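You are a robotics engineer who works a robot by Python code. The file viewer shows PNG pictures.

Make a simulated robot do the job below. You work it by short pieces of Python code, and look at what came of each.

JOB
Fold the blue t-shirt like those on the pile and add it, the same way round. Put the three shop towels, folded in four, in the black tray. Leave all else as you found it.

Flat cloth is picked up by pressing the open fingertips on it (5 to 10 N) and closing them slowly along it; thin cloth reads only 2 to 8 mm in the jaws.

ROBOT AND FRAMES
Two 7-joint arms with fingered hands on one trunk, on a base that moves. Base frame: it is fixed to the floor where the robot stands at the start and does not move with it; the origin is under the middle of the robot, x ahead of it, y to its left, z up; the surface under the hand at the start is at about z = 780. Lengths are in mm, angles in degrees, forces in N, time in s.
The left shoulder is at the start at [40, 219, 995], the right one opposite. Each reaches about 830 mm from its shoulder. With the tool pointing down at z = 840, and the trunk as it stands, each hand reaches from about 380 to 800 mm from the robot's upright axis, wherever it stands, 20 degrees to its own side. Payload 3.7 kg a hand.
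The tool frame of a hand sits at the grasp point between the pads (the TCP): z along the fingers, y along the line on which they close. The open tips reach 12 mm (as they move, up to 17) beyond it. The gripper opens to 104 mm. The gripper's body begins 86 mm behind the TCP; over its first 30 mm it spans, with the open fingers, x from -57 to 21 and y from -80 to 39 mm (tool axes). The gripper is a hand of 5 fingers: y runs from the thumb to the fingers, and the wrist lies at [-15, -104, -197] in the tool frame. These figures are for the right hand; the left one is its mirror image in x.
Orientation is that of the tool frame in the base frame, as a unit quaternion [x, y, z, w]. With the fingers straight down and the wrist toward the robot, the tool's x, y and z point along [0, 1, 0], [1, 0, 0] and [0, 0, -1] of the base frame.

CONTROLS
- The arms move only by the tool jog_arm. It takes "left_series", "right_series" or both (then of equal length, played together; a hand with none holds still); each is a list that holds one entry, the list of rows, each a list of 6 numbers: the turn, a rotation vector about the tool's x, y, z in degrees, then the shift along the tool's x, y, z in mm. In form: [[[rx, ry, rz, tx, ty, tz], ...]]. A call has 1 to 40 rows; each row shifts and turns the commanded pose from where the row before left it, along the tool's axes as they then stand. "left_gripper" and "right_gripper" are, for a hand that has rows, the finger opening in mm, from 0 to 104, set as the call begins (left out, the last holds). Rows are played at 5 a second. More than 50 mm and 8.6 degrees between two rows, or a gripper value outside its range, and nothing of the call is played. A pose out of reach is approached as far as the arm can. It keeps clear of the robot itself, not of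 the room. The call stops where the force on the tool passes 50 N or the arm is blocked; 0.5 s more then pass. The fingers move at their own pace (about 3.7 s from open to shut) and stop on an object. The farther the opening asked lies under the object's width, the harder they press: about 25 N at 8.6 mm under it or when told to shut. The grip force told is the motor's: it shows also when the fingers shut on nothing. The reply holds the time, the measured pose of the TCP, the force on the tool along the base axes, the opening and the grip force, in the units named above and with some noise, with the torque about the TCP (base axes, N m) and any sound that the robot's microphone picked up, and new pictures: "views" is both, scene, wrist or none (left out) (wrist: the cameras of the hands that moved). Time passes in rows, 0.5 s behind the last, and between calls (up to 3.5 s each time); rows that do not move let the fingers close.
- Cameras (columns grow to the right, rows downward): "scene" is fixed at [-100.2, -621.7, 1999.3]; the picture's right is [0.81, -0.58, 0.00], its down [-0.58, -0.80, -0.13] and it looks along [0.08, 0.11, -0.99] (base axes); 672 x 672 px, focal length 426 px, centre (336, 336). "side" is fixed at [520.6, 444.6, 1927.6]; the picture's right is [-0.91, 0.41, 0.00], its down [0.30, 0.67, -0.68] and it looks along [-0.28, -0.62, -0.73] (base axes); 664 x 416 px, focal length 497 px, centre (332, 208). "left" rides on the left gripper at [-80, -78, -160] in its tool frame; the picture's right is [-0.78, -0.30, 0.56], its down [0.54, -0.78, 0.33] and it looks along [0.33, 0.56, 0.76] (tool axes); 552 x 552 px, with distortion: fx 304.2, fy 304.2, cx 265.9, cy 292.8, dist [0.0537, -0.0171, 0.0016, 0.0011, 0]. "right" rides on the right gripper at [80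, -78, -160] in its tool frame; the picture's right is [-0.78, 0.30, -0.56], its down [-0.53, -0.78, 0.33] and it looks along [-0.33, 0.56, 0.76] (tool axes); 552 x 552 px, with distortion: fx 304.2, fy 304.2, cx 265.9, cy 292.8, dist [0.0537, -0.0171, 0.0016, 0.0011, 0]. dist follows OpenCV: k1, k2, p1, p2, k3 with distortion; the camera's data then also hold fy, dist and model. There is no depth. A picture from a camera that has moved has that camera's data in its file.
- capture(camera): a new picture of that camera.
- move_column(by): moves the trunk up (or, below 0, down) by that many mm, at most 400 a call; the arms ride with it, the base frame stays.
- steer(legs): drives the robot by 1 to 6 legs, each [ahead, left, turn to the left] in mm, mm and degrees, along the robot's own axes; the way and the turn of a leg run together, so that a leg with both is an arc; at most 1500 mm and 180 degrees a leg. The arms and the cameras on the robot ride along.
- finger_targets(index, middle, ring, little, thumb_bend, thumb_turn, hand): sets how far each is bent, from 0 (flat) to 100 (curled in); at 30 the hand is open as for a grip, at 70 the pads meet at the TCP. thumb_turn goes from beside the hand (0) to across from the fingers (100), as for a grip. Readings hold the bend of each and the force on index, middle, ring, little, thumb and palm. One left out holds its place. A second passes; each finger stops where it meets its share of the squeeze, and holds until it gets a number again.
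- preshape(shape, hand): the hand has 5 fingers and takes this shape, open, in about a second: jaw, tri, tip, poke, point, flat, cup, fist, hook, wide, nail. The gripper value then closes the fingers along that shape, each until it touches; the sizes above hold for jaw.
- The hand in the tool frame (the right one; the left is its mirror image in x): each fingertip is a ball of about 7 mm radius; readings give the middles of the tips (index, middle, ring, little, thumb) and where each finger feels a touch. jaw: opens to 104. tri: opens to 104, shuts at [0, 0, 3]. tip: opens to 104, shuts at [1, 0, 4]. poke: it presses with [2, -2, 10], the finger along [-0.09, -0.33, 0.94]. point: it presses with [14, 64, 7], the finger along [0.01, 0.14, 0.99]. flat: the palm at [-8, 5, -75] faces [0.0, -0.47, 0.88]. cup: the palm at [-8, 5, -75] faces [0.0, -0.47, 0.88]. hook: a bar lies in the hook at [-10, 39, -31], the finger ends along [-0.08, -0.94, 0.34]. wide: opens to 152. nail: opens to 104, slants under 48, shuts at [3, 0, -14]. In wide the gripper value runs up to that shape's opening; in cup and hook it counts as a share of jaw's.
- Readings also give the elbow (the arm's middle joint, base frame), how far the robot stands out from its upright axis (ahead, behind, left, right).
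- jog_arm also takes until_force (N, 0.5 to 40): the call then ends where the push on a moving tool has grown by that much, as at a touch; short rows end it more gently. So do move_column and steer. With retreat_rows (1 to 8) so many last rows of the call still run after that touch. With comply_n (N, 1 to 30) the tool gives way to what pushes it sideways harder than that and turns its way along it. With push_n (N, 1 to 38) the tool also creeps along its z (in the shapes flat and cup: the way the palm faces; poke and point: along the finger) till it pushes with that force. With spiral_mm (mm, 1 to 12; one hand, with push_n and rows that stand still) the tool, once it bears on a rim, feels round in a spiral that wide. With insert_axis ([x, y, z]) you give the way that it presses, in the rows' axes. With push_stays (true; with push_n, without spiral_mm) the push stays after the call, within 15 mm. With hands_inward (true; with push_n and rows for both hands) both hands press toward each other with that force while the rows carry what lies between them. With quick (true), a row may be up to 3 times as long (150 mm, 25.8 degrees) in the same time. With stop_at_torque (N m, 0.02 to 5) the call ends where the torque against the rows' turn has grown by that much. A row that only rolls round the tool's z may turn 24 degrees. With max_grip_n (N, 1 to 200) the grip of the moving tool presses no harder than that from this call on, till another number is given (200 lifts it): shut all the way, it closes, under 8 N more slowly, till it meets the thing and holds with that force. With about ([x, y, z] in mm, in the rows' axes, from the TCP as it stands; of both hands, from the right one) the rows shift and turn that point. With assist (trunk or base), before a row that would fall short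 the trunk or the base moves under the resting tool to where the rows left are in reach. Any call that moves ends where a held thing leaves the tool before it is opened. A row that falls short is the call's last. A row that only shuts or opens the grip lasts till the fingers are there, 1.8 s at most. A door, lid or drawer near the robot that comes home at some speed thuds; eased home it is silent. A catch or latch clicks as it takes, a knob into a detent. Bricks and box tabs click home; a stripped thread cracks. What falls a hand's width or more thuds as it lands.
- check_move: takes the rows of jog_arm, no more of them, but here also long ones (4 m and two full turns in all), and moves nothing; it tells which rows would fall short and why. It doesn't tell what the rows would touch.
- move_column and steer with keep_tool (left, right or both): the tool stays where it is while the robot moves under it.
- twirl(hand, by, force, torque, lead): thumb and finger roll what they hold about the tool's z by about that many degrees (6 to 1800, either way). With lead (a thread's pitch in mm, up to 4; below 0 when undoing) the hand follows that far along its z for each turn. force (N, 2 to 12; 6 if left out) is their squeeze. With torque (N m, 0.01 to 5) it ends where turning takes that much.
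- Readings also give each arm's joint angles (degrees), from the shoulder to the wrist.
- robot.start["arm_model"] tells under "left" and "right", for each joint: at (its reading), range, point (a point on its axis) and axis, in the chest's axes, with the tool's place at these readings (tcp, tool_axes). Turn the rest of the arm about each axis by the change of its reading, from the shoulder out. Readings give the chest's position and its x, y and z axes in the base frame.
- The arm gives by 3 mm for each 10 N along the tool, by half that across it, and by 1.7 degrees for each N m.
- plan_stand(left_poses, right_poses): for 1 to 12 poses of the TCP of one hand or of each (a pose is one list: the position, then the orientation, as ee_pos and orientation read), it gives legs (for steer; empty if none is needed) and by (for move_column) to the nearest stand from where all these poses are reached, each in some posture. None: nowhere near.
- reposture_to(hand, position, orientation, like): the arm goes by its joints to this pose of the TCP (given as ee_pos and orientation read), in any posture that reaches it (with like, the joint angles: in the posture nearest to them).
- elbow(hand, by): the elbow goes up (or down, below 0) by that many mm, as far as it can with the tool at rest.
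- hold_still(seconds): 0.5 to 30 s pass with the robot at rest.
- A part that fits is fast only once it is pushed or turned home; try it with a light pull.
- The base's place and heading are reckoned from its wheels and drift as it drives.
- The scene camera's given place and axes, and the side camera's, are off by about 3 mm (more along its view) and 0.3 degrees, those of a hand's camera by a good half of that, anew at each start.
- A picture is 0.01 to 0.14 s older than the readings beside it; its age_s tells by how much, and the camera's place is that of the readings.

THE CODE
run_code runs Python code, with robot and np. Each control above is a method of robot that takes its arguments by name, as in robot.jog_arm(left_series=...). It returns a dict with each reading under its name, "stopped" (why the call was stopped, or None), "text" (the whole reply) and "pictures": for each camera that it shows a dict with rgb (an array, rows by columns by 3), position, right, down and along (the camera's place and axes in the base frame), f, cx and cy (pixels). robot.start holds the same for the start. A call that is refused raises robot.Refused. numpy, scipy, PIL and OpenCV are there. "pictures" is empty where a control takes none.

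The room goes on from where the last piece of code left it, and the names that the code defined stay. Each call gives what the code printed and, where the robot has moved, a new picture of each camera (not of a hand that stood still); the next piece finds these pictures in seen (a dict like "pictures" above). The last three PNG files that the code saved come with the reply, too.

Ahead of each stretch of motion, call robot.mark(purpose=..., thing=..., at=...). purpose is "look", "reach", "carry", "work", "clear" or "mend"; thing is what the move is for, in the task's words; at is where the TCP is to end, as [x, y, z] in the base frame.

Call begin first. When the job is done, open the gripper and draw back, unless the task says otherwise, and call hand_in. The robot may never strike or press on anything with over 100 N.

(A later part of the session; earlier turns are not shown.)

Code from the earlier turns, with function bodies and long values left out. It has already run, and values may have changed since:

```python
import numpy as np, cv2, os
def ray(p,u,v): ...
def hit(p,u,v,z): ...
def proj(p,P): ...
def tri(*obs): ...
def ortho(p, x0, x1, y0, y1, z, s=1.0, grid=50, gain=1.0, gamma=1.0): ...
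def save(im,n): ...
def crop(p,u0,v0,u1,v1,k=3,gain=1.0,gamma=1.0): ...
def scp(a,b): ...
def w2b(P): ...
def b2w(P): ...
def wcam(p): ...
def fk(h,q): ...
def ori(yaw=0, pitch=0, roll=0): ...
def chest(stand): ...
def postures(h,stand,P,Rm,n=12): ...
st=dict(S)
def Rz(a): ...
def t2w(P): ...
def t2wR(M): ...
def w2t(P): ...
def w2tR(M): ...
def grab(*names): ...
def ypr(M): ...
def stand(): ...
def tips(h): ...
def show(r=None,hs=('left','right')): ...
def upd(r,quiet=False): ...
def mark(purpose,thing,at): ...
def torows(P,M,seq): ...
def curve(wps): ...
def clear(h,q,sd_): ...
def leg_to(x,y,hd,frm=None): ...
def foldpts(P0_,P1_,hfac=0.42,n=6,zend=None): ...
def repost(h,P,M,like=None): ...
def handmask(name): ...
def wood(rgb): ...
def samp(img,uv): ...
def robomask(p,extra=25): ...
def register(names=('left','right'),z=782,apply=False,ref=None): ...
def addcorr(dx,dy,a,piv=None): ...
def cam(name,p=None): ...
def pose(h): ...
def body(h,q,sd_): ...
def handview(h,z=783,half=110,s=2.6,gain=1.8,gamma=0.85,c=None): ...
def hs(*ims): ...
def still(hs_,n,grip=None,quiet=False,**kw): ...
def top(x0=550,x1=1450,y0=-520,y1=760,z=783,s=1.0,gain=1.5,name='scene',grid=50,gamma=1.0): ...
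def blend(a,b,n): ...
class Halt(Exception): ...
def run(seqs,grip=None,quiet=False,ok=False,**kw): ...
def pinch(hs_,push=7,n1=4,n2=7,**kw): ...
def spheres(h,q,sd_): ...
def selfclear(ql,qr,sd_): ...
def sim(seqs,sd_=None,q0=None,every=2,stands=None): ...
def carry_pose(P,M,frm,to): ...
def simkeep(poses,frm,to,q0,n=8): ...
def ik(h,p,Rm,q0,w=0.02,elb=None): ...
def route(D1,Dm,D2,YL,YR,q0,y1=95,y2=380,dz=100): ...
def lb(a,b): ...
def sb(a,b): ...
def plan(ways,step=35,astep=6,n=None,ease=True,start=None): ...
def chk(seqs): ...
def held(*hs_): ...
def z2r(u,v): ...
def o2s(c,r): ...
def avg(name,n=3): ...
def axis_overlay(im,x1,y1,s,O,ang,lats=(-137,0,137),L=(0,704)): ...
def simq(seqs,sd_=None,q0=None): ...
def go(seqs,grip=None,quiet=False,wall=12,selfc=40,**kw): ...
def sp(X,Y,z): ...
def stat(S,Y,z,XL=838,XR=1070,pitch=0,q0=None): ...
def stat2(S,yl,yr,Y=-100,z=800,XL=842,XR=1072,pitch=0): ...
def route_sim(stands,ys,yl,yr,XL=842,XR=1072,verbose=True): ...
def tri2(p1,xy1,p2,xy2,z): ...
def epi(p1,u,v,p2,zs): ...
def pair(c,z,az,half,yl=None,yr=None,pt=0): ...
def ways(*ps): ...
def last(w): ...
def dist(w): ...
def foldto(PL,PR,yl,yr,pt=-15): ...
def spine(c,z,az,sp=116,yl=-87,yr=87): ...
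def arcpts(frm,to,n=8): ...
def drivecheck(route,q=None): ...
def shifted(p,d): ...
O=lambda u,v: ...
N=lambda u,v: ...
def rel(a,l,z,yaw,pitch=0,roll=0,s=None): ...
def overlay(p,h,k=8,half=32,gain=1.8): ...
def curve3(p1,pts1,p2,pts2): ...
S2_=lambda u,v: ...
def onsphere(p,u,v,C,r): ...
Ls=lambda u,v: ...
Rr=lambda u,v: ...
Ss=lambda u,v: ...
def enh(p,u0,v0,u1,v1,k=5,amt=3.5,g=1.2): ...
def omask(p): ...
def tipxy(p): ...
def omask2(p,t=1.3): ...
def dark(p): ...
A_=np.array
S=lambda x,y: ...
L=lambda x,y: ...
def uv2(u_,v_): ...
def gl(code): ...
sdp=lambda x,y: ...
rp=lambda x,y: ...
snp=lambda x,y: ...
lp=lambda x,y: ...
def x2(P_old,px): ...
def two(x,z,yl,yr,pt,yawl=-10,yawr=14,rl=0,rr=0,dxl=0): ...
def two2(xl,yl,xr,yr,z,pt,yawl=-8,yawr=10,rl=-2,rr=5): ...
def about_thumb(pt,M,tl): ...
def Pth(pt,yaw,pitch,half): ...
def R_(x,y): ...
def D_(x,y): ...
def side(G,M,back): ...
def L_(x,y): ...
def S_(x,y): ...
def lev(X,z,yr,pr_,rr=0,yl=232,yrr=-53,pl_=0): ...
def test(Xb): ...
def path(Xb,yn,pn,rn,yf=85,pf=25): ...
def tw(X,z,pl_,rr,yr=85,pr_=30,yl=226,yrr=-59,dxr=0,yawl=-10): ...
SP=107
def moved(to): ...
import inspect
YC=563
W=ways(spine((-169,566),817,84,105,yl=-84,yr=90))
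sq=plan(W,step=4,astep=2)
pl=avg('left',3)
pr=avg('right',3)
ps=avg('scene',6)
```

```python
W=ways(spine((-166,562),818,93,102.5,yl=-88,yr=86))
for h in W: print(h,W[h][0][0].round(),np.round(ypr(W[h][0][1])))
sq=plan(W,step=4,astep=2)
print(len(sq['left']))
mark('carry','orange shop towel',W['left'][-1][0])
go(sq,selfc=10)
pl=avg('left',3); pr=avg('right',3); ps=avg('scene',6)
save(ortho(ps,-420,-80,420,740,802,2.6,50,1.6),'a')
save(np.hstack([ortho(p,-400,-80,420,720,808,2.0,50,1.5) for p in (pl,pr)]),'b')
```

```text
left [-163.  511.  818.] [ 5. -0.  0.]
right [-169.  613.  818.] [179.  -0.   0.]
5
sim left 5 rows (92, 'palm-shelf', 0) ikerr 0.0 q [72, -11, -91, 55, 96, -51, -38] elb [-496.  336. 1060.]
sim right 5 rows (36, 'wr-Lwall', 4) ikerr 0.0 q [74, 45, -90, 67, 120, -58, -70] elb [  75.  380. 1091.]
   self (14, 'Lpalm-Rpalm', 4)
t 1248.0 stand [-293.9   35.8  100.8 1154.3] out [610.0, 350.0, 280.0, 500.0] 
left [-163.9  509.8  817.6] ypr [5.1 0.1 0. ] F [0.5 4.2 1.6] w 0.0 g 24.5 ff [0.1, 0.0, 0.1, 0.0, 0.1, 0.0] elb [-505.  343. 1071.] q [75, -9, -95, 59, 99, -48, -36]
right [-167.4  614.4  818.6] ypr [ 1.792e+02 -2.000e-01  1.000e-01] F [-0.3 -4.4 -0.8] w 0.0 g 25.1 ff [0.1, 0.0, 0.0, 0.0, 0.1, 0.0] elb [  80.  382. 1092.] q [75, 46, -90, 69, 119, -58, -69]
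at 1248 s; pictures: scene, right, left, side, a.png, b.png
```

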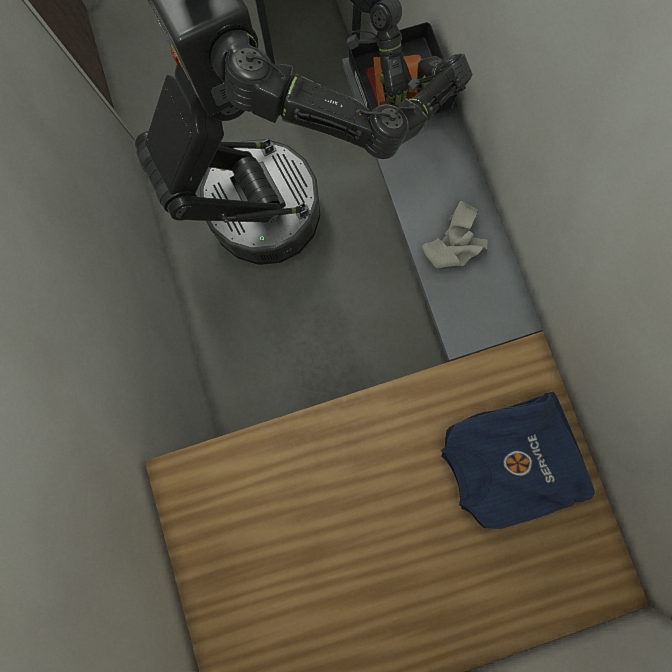

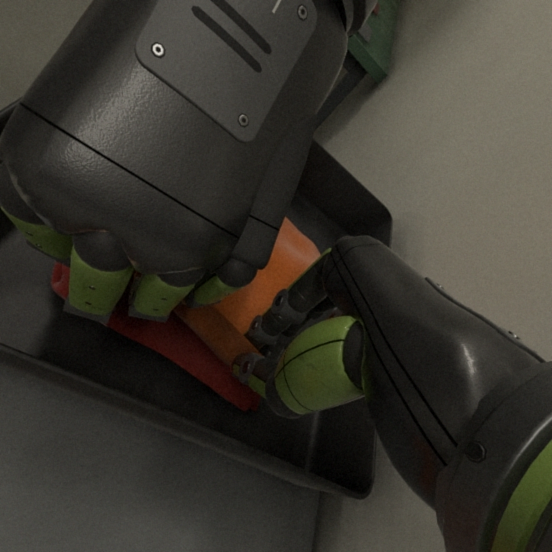

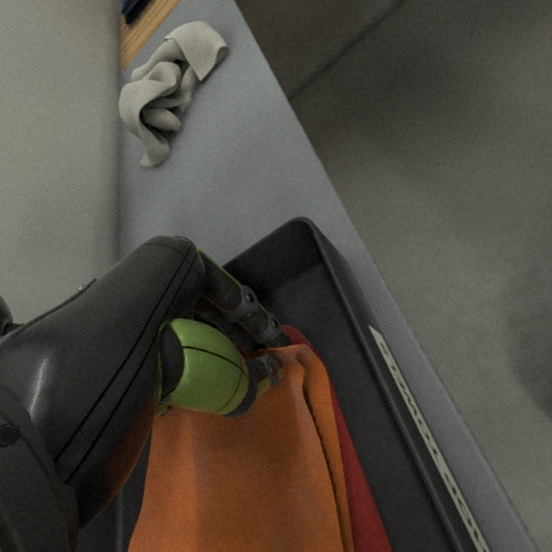

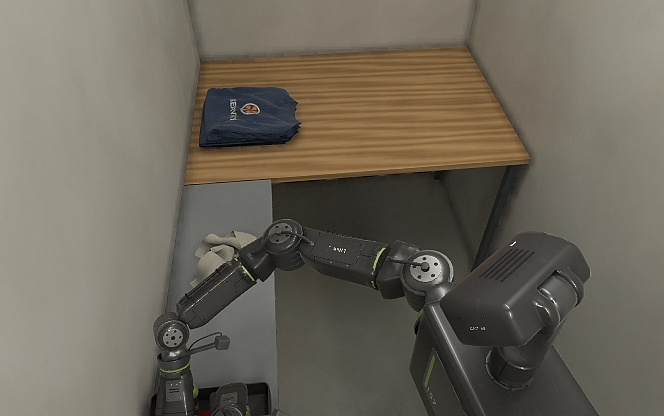

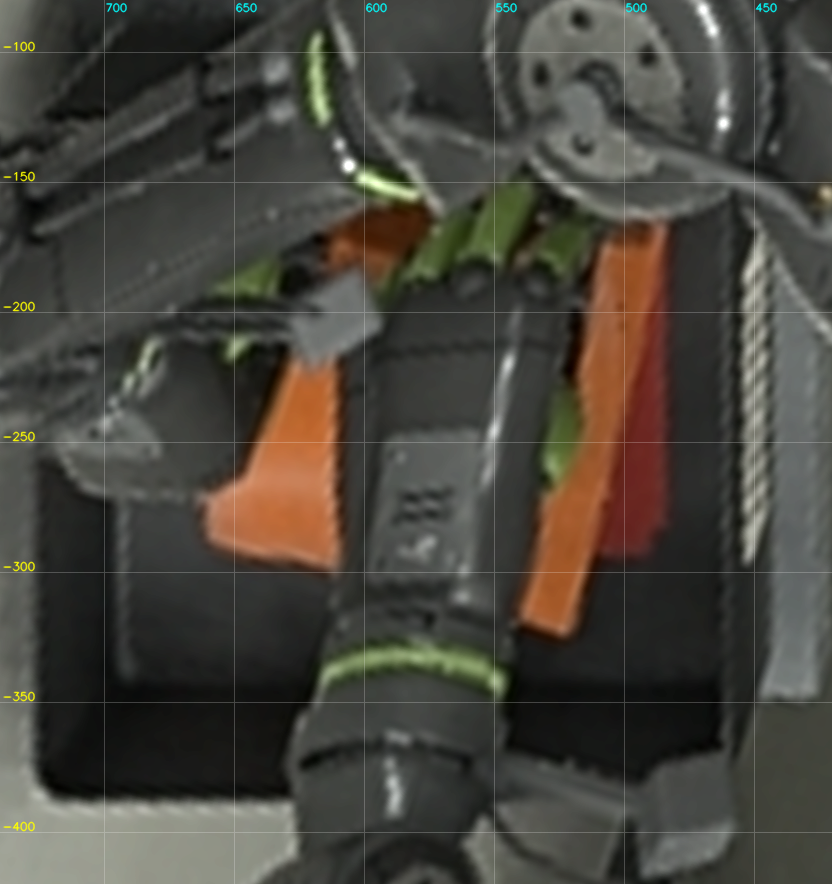

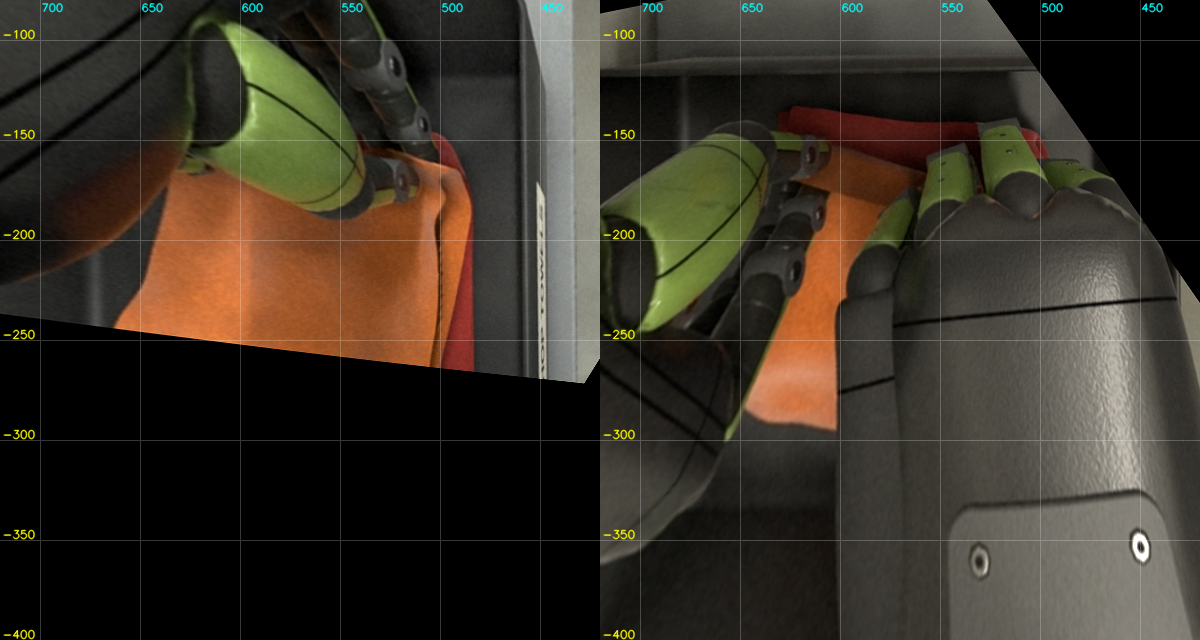

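```python
mark('clear','orange shop towel',pose('left')[0]+[0,0,60])
still(['left','right'],5,grip={'left':24,'right':24})
W={h:[(pose(h)[0]+[0,0,z],pose(h)[1]) for z in (25,62)] for h in ('left','right')}
sq=plan(W,step=12)
go(sq,selfc=8)
pl=avg('left',3); pr=avg('right',3)
save(np.hstack([pl['rgb'],pr['rgb']]),'a')
```

```text
t 1250.7 stand [-293.9   35.8  100.8 1154.3] out [610.0, 350.0, 280.0, 500.0] 
left [-164.2  509.8  817.4] ypr [ 5.1  0.  -0.1] F [0.1 0.3 0.4] w 24.1 g 0.1 ff [0.1, 0.0, 0.0, 0.0, 0.0, 0.1] elb [-505.  343. 1071.] q [75, -9, -95, 59, 100, -48, -36]
right [-168.6  616.1  819. ] ypr [ 1.792e+02 -1.000e-01 -0.000e+00] F [ 0.8 -0.7 -0.7] w 23.7 g 0.0 ff [0.0, 0.0, 0.0, 0.1, 0.0, 0.0] elb [  79.  383. 1092.] q [75, 45, -90, 68, 119, -58, -69]
sim left 7 rows (96, 'palm-shelf', 0) ikerr 0.0 q [79, -9, -90, 61, 99, -54, -33] elb [-508.  346. 1097.]
sim right 7 rows (32, 'wr-Lwall', 0) ikerr 0.0 q [81, 47, -89, 70, 119, -63, -65] elb [  83.  380. 1119.]
   self (18, 'Lpalm-Rpalm', 0)
t 1252.5 stand [-293.9   35.8  100.8 1154.3] out [610.0, 350.0, 280.0, 510.0] 
left [-162.7  508.6  878.9] ypr [ 5.   0.  -0.1] F [ 0.  -0.1  0.3] w 24.1 g 0.0 ff [0.0, 0.1, 0.0, 0.0, 0.0, 0.0] elb [-514.  350. 1103.] q [81, -8, -92, 64, 100, -52, -31]
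right [-168.5  615.1  881.2] ypr [ 1.791e+02 -1.000e-01 -0.000e+00] F [ 0.4 -0.9 -0.7] w 23.7 g 0.0 ff [0.0, 0.0, 0.1, 0.0, 0.1, 0.0] elb [  90.  380. 1117.] q [80, 48, -88, 73, 118, -63, -63]
at 1253 s; pictures: scene, right, left, side, a.png
```

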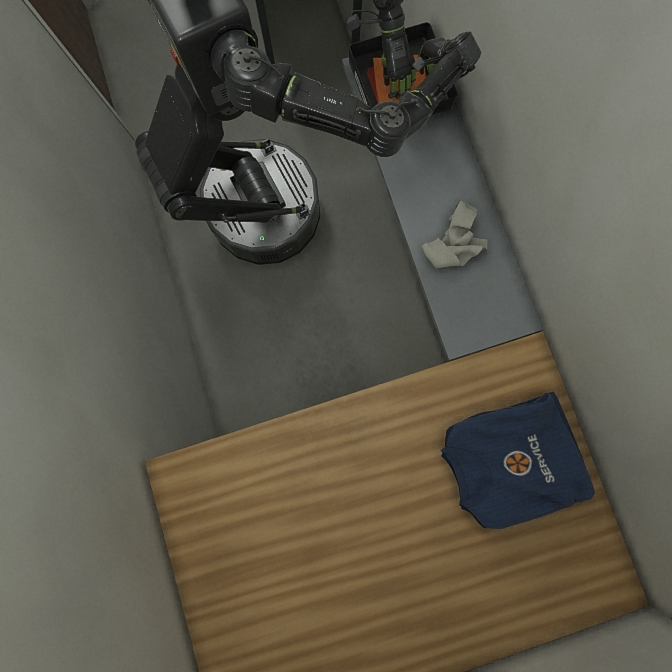

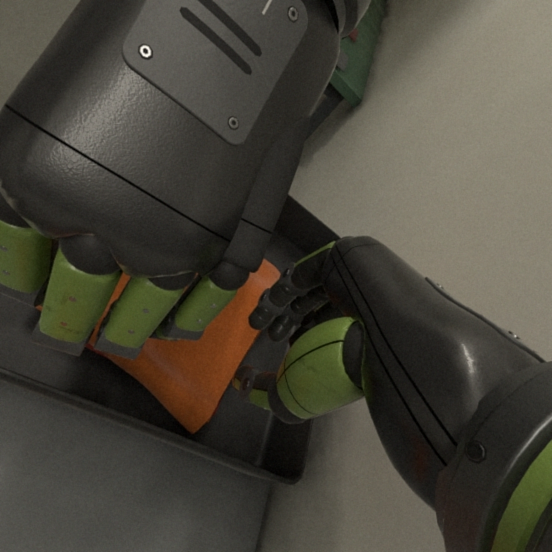

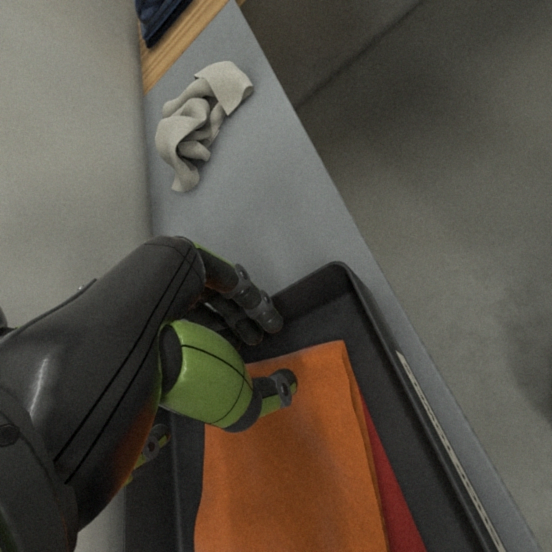

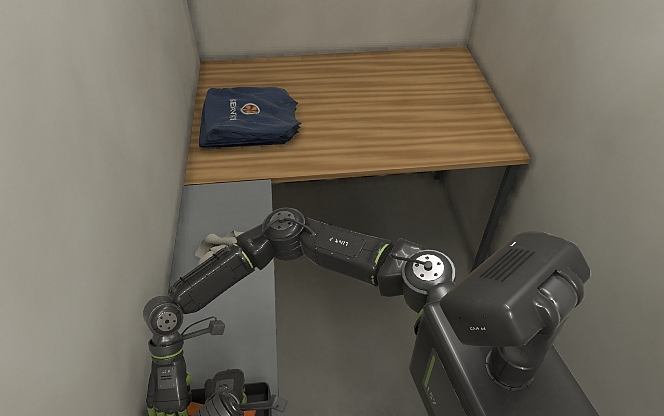

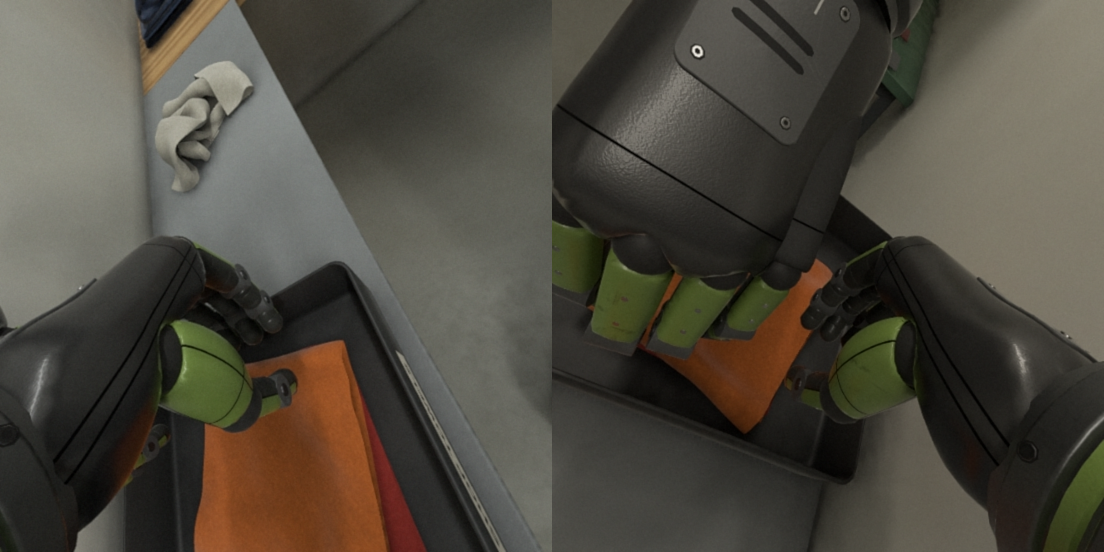

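```python
ps=avg('scene',10); pl=avg('left',8); WL0=pl; WS0=ps
save(ortho(ps,160,450,420,720,795,3.2,50,1.3),'a')
save(enh(pl,135,45,275,205,6),'b')
save(np.hstack([ortho(p,-400,-80,420,720,812,2.0,50,1.5) for p in (pl,pr)]),'c')
```

```text
at 1253 s; pictures: a.png, b.png, c.png
```

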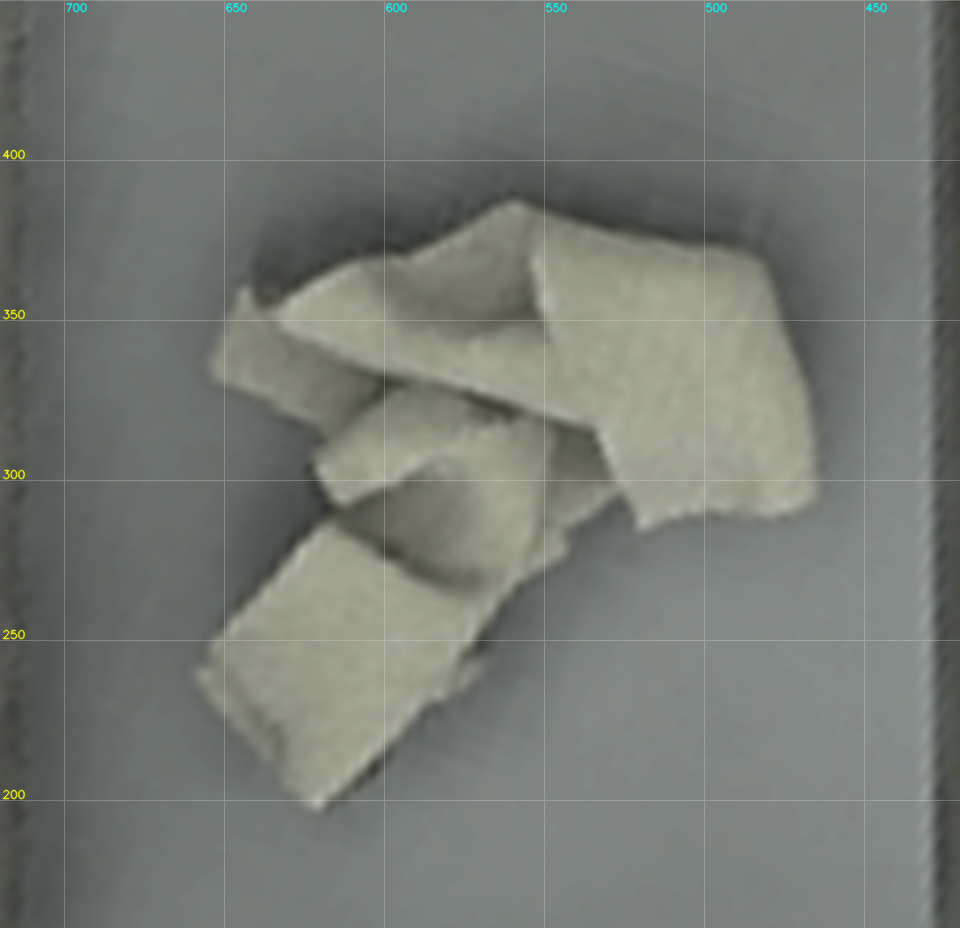

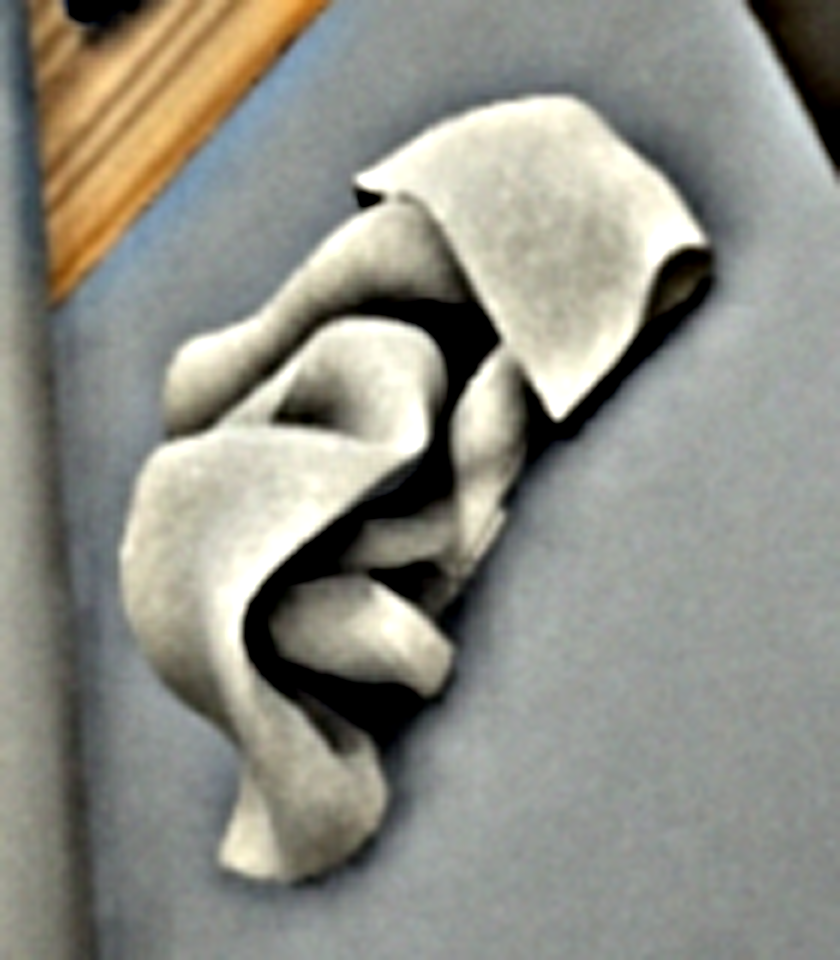

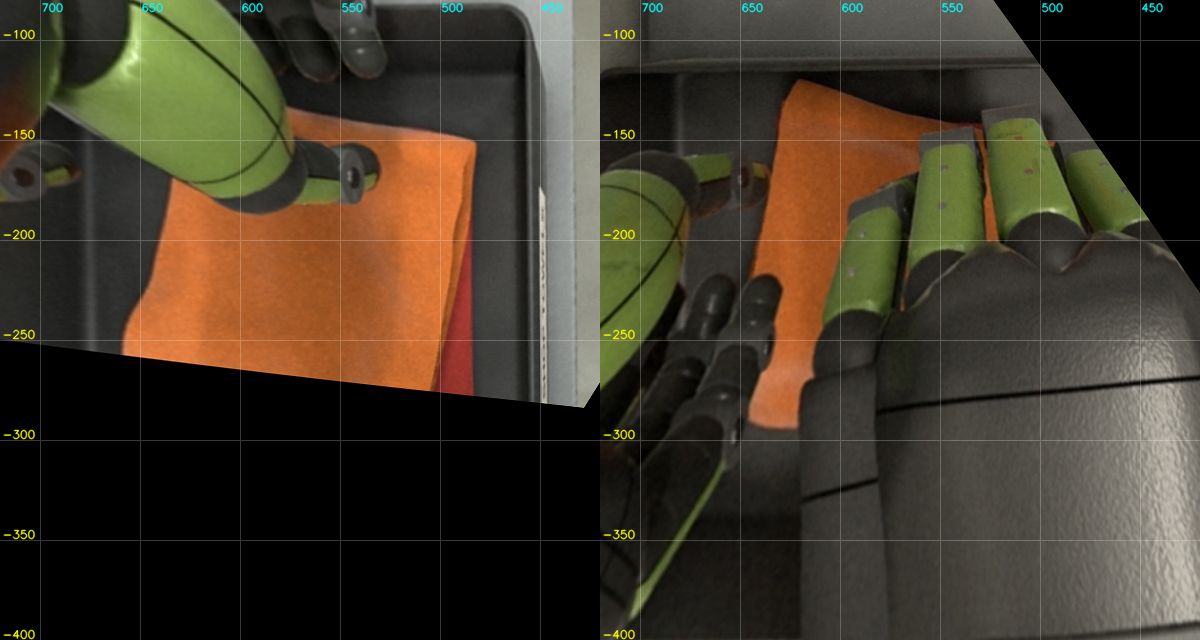

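```python
def sc(X,Y,z=795): return proj(WS0,np.array([X,Y,z],float))
for nm,(X,Y),(a,b) in [('corner',(285,520),(558,420)),('loop',(295,466),(710,250)),('back',(387,559),(357,182)),('back2',(368,482),(565,97)),('far',(197,621),(385,800)),('far2',(238,659),(220,865))]:
    print(nm,tri((WS0,*sc(X,Y)),(WL0,135+a/6,45+b/6)))
```

```text
corner (array([282.2, 525.8, 786.2]), [2.6, 2.6])
loop (array([292.7, 470.8, 786.7]), [2.1, 2.1])
back (array([391.9, 550.6, 821. ]), [1.5, 1.5])
back2 (array([369.9, 484.2, 805.3]), [5.2, 5.2])
far (array([197.1, 615.4, 789.4]), [7.4, 7.4])
far2 (array([232.5, 669.1, 781.9]), [3.8, 3.8])
at 1253 s; pictures: none, as the robot has not moved
```

```python
q0={h:np.array(st[h+'_joint angles'],float) for h in ('left','right')}
for to in [(0,0,48),(40,20,45),(20,40,50),(-20,20,55),(80,20,40)]:
    print('---',to); drivecheck([to])
    mv=moved(to); sd=np.array([*to,stand()[3]])
    W={'left':[(A_([300,400,930.]),ori(0,10)),(A_([250,490,860.]),ori(14,22)),(A_([295,500,795.]),ori(14,25)),(A_([295,490,900.]),ori(10,10)),(A_([330,400,1240.]),ori(0,0))]}
    sq=plan(W,start=mv)
    try:
        q,t,c,s_,e=simq(sq,sd,q0); print(t)
    except Exception as ex: print(ex)
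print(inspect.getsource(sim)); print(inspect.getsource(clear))
```

```text
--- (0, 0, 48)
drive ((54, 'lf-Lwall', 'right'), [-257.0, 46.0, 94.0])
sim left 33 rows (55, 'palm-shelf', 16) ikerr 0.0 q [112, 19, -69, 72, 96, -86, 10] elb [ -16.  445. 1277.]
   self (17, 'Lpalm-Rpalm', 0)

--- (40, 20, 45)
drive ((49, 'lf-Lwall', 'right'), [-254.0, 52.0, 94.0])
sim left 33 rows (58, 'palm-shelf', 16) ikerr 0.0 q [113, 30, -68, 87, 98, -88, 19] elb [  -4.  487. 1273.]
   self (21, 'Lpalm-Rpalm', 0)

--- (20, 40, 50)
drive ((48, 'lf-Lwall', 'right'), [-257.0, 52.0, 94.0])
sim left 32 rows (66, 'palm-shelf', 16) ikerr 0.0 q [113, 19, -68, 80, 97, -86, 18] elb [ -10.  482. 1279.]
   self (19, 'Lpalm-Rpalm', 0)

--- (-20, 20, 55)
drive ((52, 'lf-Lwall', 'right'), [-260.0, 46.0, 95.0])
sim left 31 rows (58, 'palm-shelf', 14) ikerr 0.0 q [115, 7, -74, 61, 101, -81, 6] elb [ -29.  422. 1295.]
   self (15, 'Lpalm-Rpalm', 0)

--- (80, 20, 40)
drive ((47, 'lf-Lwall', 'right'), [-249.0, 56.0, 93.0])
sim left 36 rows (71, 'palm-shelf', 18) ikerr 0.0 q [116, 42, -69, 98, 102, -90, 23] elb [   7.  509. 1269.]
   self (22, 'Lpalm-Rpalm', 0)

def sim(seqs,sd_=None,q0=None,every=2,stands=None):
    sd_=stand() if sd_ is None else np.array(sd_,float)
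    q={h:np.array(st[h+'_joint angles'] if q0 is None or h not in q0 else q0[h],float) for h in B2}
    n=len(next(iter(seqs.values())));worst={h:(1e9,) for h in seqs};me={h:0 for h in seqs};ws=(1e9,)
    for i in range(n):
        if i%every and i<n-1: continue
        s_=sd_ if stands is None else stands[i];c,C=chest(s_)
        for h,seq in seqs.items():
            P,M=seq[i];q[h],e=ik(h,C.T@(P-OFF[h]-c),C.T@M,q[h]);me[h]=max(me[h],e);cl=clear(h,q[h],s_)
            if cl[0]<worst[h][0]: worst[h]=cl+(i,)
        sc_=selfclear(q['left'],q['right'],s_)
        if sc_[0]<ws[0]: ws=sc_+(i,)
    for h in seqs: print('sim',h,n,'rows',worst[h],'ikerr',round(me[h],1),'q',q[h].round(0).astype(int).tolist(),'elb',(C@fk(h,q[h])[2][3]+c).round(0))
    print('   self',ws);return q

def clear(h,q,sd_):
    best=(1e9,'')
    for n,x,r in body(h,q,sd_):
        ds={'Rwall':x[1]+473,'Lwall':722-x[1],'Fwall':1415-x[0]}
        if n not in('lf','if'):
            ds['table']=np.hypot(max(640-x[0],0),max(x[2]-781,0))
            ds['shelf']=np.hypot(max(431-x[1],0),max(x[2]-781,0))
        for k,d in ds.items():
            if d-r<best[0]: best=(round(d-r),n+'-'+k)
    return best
at 1253 s; pictures: none, as the robot has not moved
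```

```python
to=(10,20,50); drivecheck([to])
mark('reach','white shop towel',[290,505,800])
upd(robot.steer(legs=[leg_to(*to)]))
ps=avg('scene',6); pl=avg('left',3); pr=avg('right',3)
save(ortho(ps,-420,-80,420,740,812,2.6,50,1.6),'a')
save(np.hstack([ortho(p,150,750,380,760,781,1.2,50,1.3) for p in (ps,pl,pr)]),'b')
```

```text
drive ((51, 'lf-Lwall', 'right'), [-257.0, 49.0, 94.0])
t 1255.3 stand [  19.    21.4   49.7 1154.5] out [610.0, 350.0, 280.0, 510.0] 
left [460.2 215.1 879.2] ypr [-46.    0.1  -0.1] F [-0.  -0.2  0.4] w 24.1 g 0.1 ff [0.0, 0.0, 0.0, 0.1, 0.0, 0.0] elb [ 119.  389. 1103.] q [81, -7, -92, 64, 100, -52, -31]
right [543.1 286.  882. ] ypr [ 1.281e+02 -2.000e-01 -1.000e-01] F [-0.5 -0.7 -0.6] w 23.7 g 0.1 ff [0.0, 0.0, 0.0, 0.0, 0.0, 0.1] elb [ 524.  -63. 1118.] q [80, 48, -88, 73, 118, -63, -63]
at 1255 s; pictures: scene, right, left, side, a.png, b.png
```

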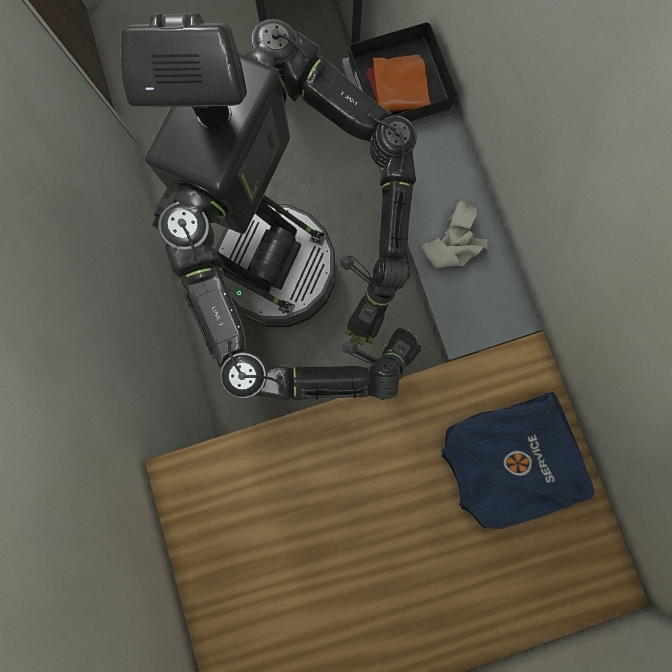

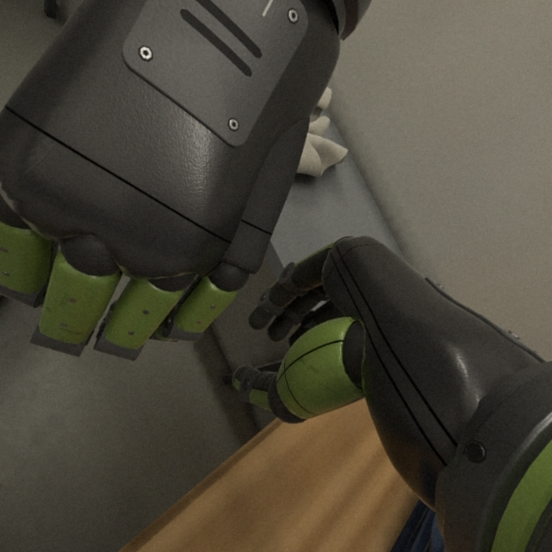

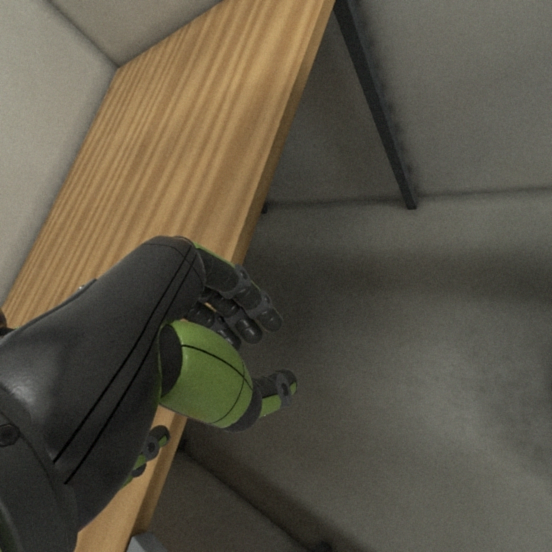

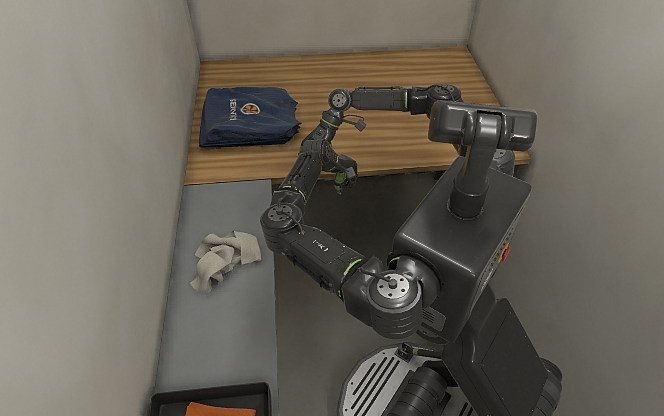

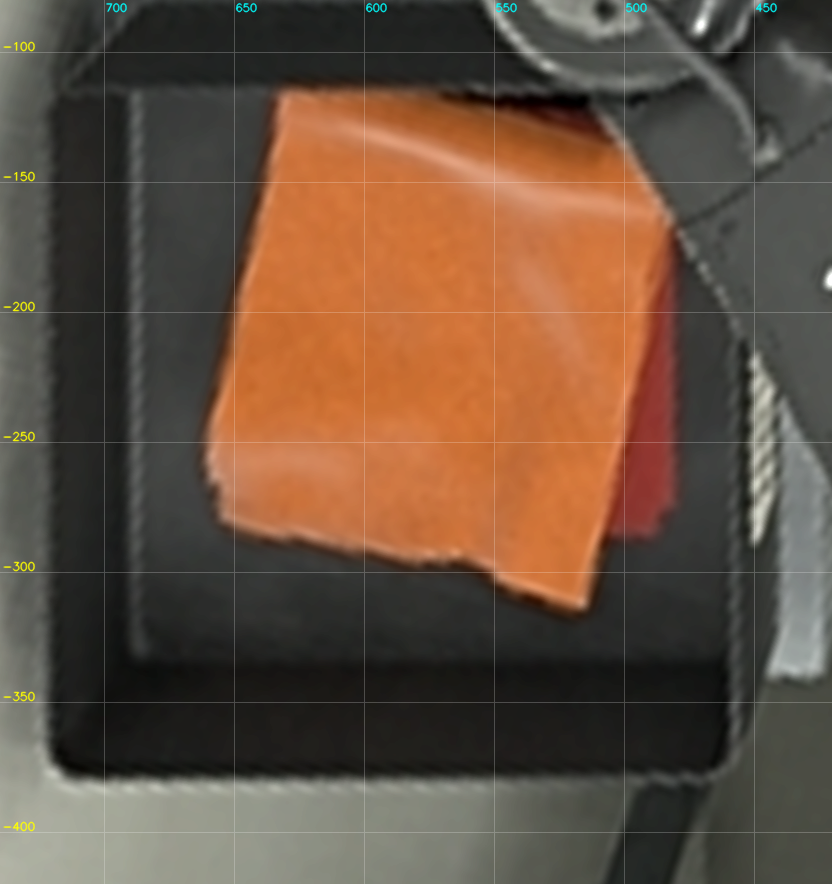

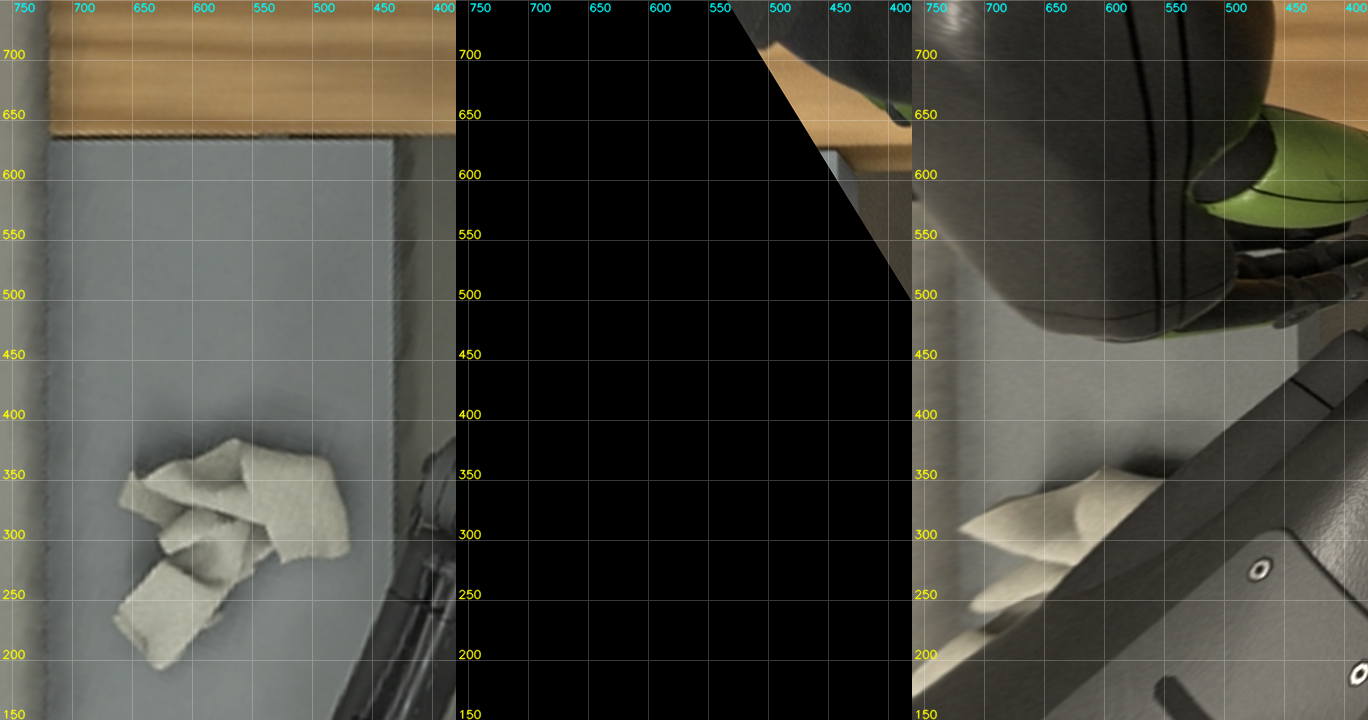

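```python
addcorr(8,-10,0)
W={'left':[(A_([400,250,895.]),ori(-35,0)),(A_([290,400,895.]),ori(-5,6)),(A_([232,490,858.]),ori(10,12))]}
sq=plan(W,step=32)
mark('reach','white shop towel',[290,505,800])
go(sq,selfc=12,grip={'left':40})
pl=avg('left',6); WL1=pl
save(np.hstack([ortho(p,200,450,420,700,783,2.4,50,1.3) for p in (WS0,pl)]),'a')
save(pl['rgb'],'b')
```

```text
CORR [ 1.41 -2.2  -2.22]
sim left 15 rows (128, 'palm-shelf', 14) ikerr 0.0 q [70, 57, -89, 111, 52, -33, 29] elb [-197.  485. 1090.]
   self (29, 'Lpalm-Rpalm', 0)
t 1258.8 stand [  27.    11.4   49.7 1153.6] out [610.0, 350.0, 540.0, 500.0] 
left [232.5 489.7 857.9] ypr [ 9.9 12.1 -0.1] F [-0.3  0.2  0.2] w 39.2 g 0.0 ff [0.0, 0.0, 0.1, 0.1, 0.1, 0.0] elb [-195.  487. 1107.] q [76, 57, -96, 111, 51, -30, 32]
right [551.7 275.3 881.6] ypr [128.   -0.3  -0. ] F [-0.2 -1.1 -0.7] w 23.7 g 0.1 ff [0.1, 0.0, 0.0, 0.0, 0.0, 0.1] elb [ 532.  -73. 1117.] q [80, 48, -88, 73, 118, -63, -63]
at 1259 s; pictures: scene, left, side, a.png, b.png
```

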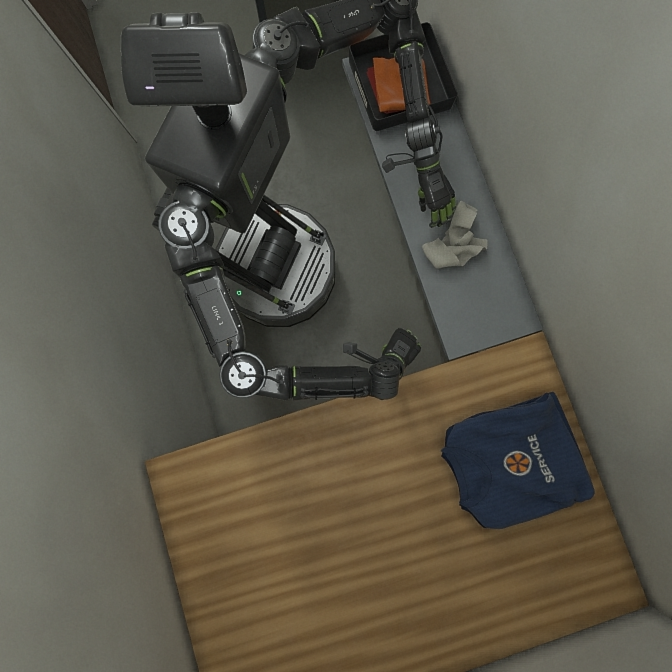

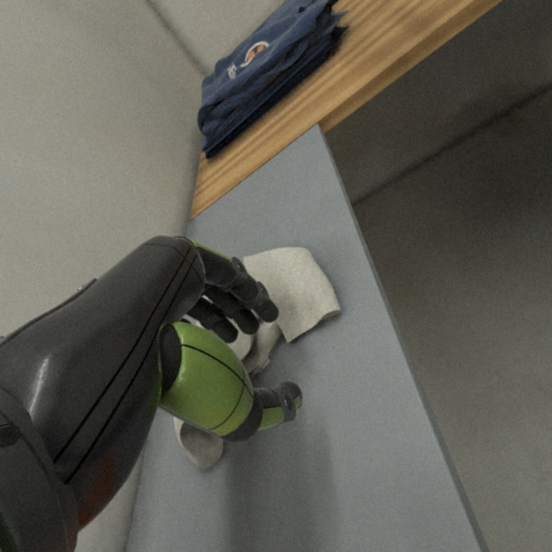

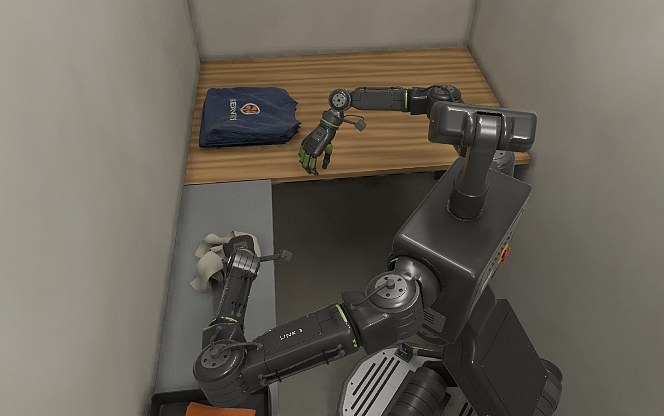

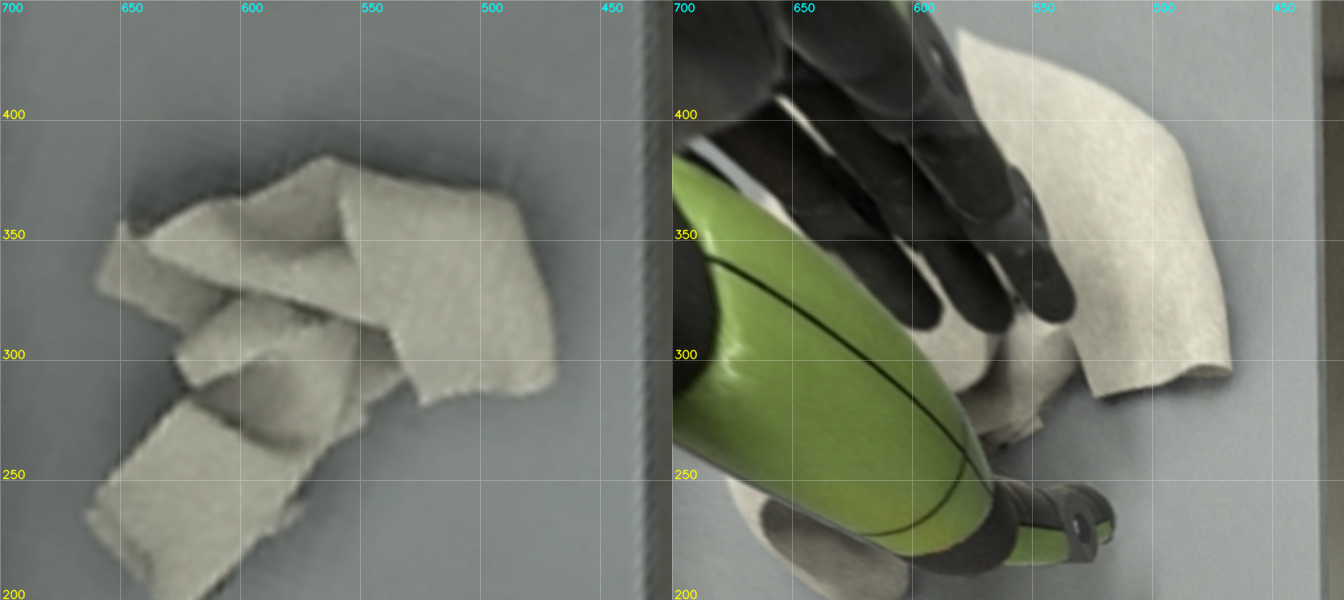

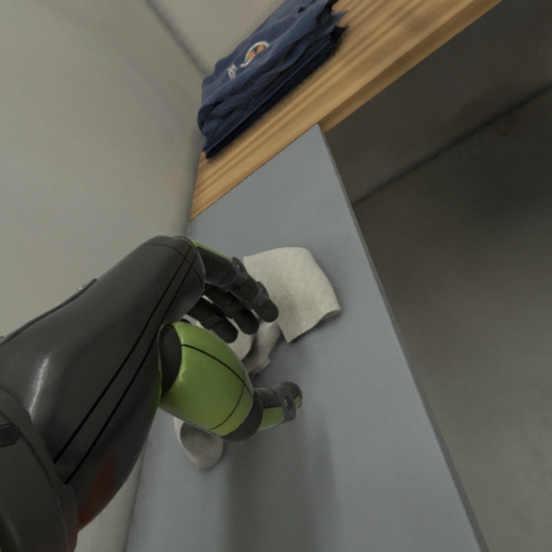

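```python
save(enh(pl,230,235,360,385,7),'a')
save(enh(pl,185,0,365,170,5),'b')
sd=avg('side',8); save(enh(sd,180,220,275,300,9),'c')
print(st['left_fingertips'])
```

```text
[[-6.0, 26.9, 4.4], [10.7, 27.2, 3.4], [26.9, 29.0, 0.0], [41.7, 28.4, -11.7], [0.2, -27.9, 3.3]]
at 1259 s; pictures: a.png, b.png, c.png
```

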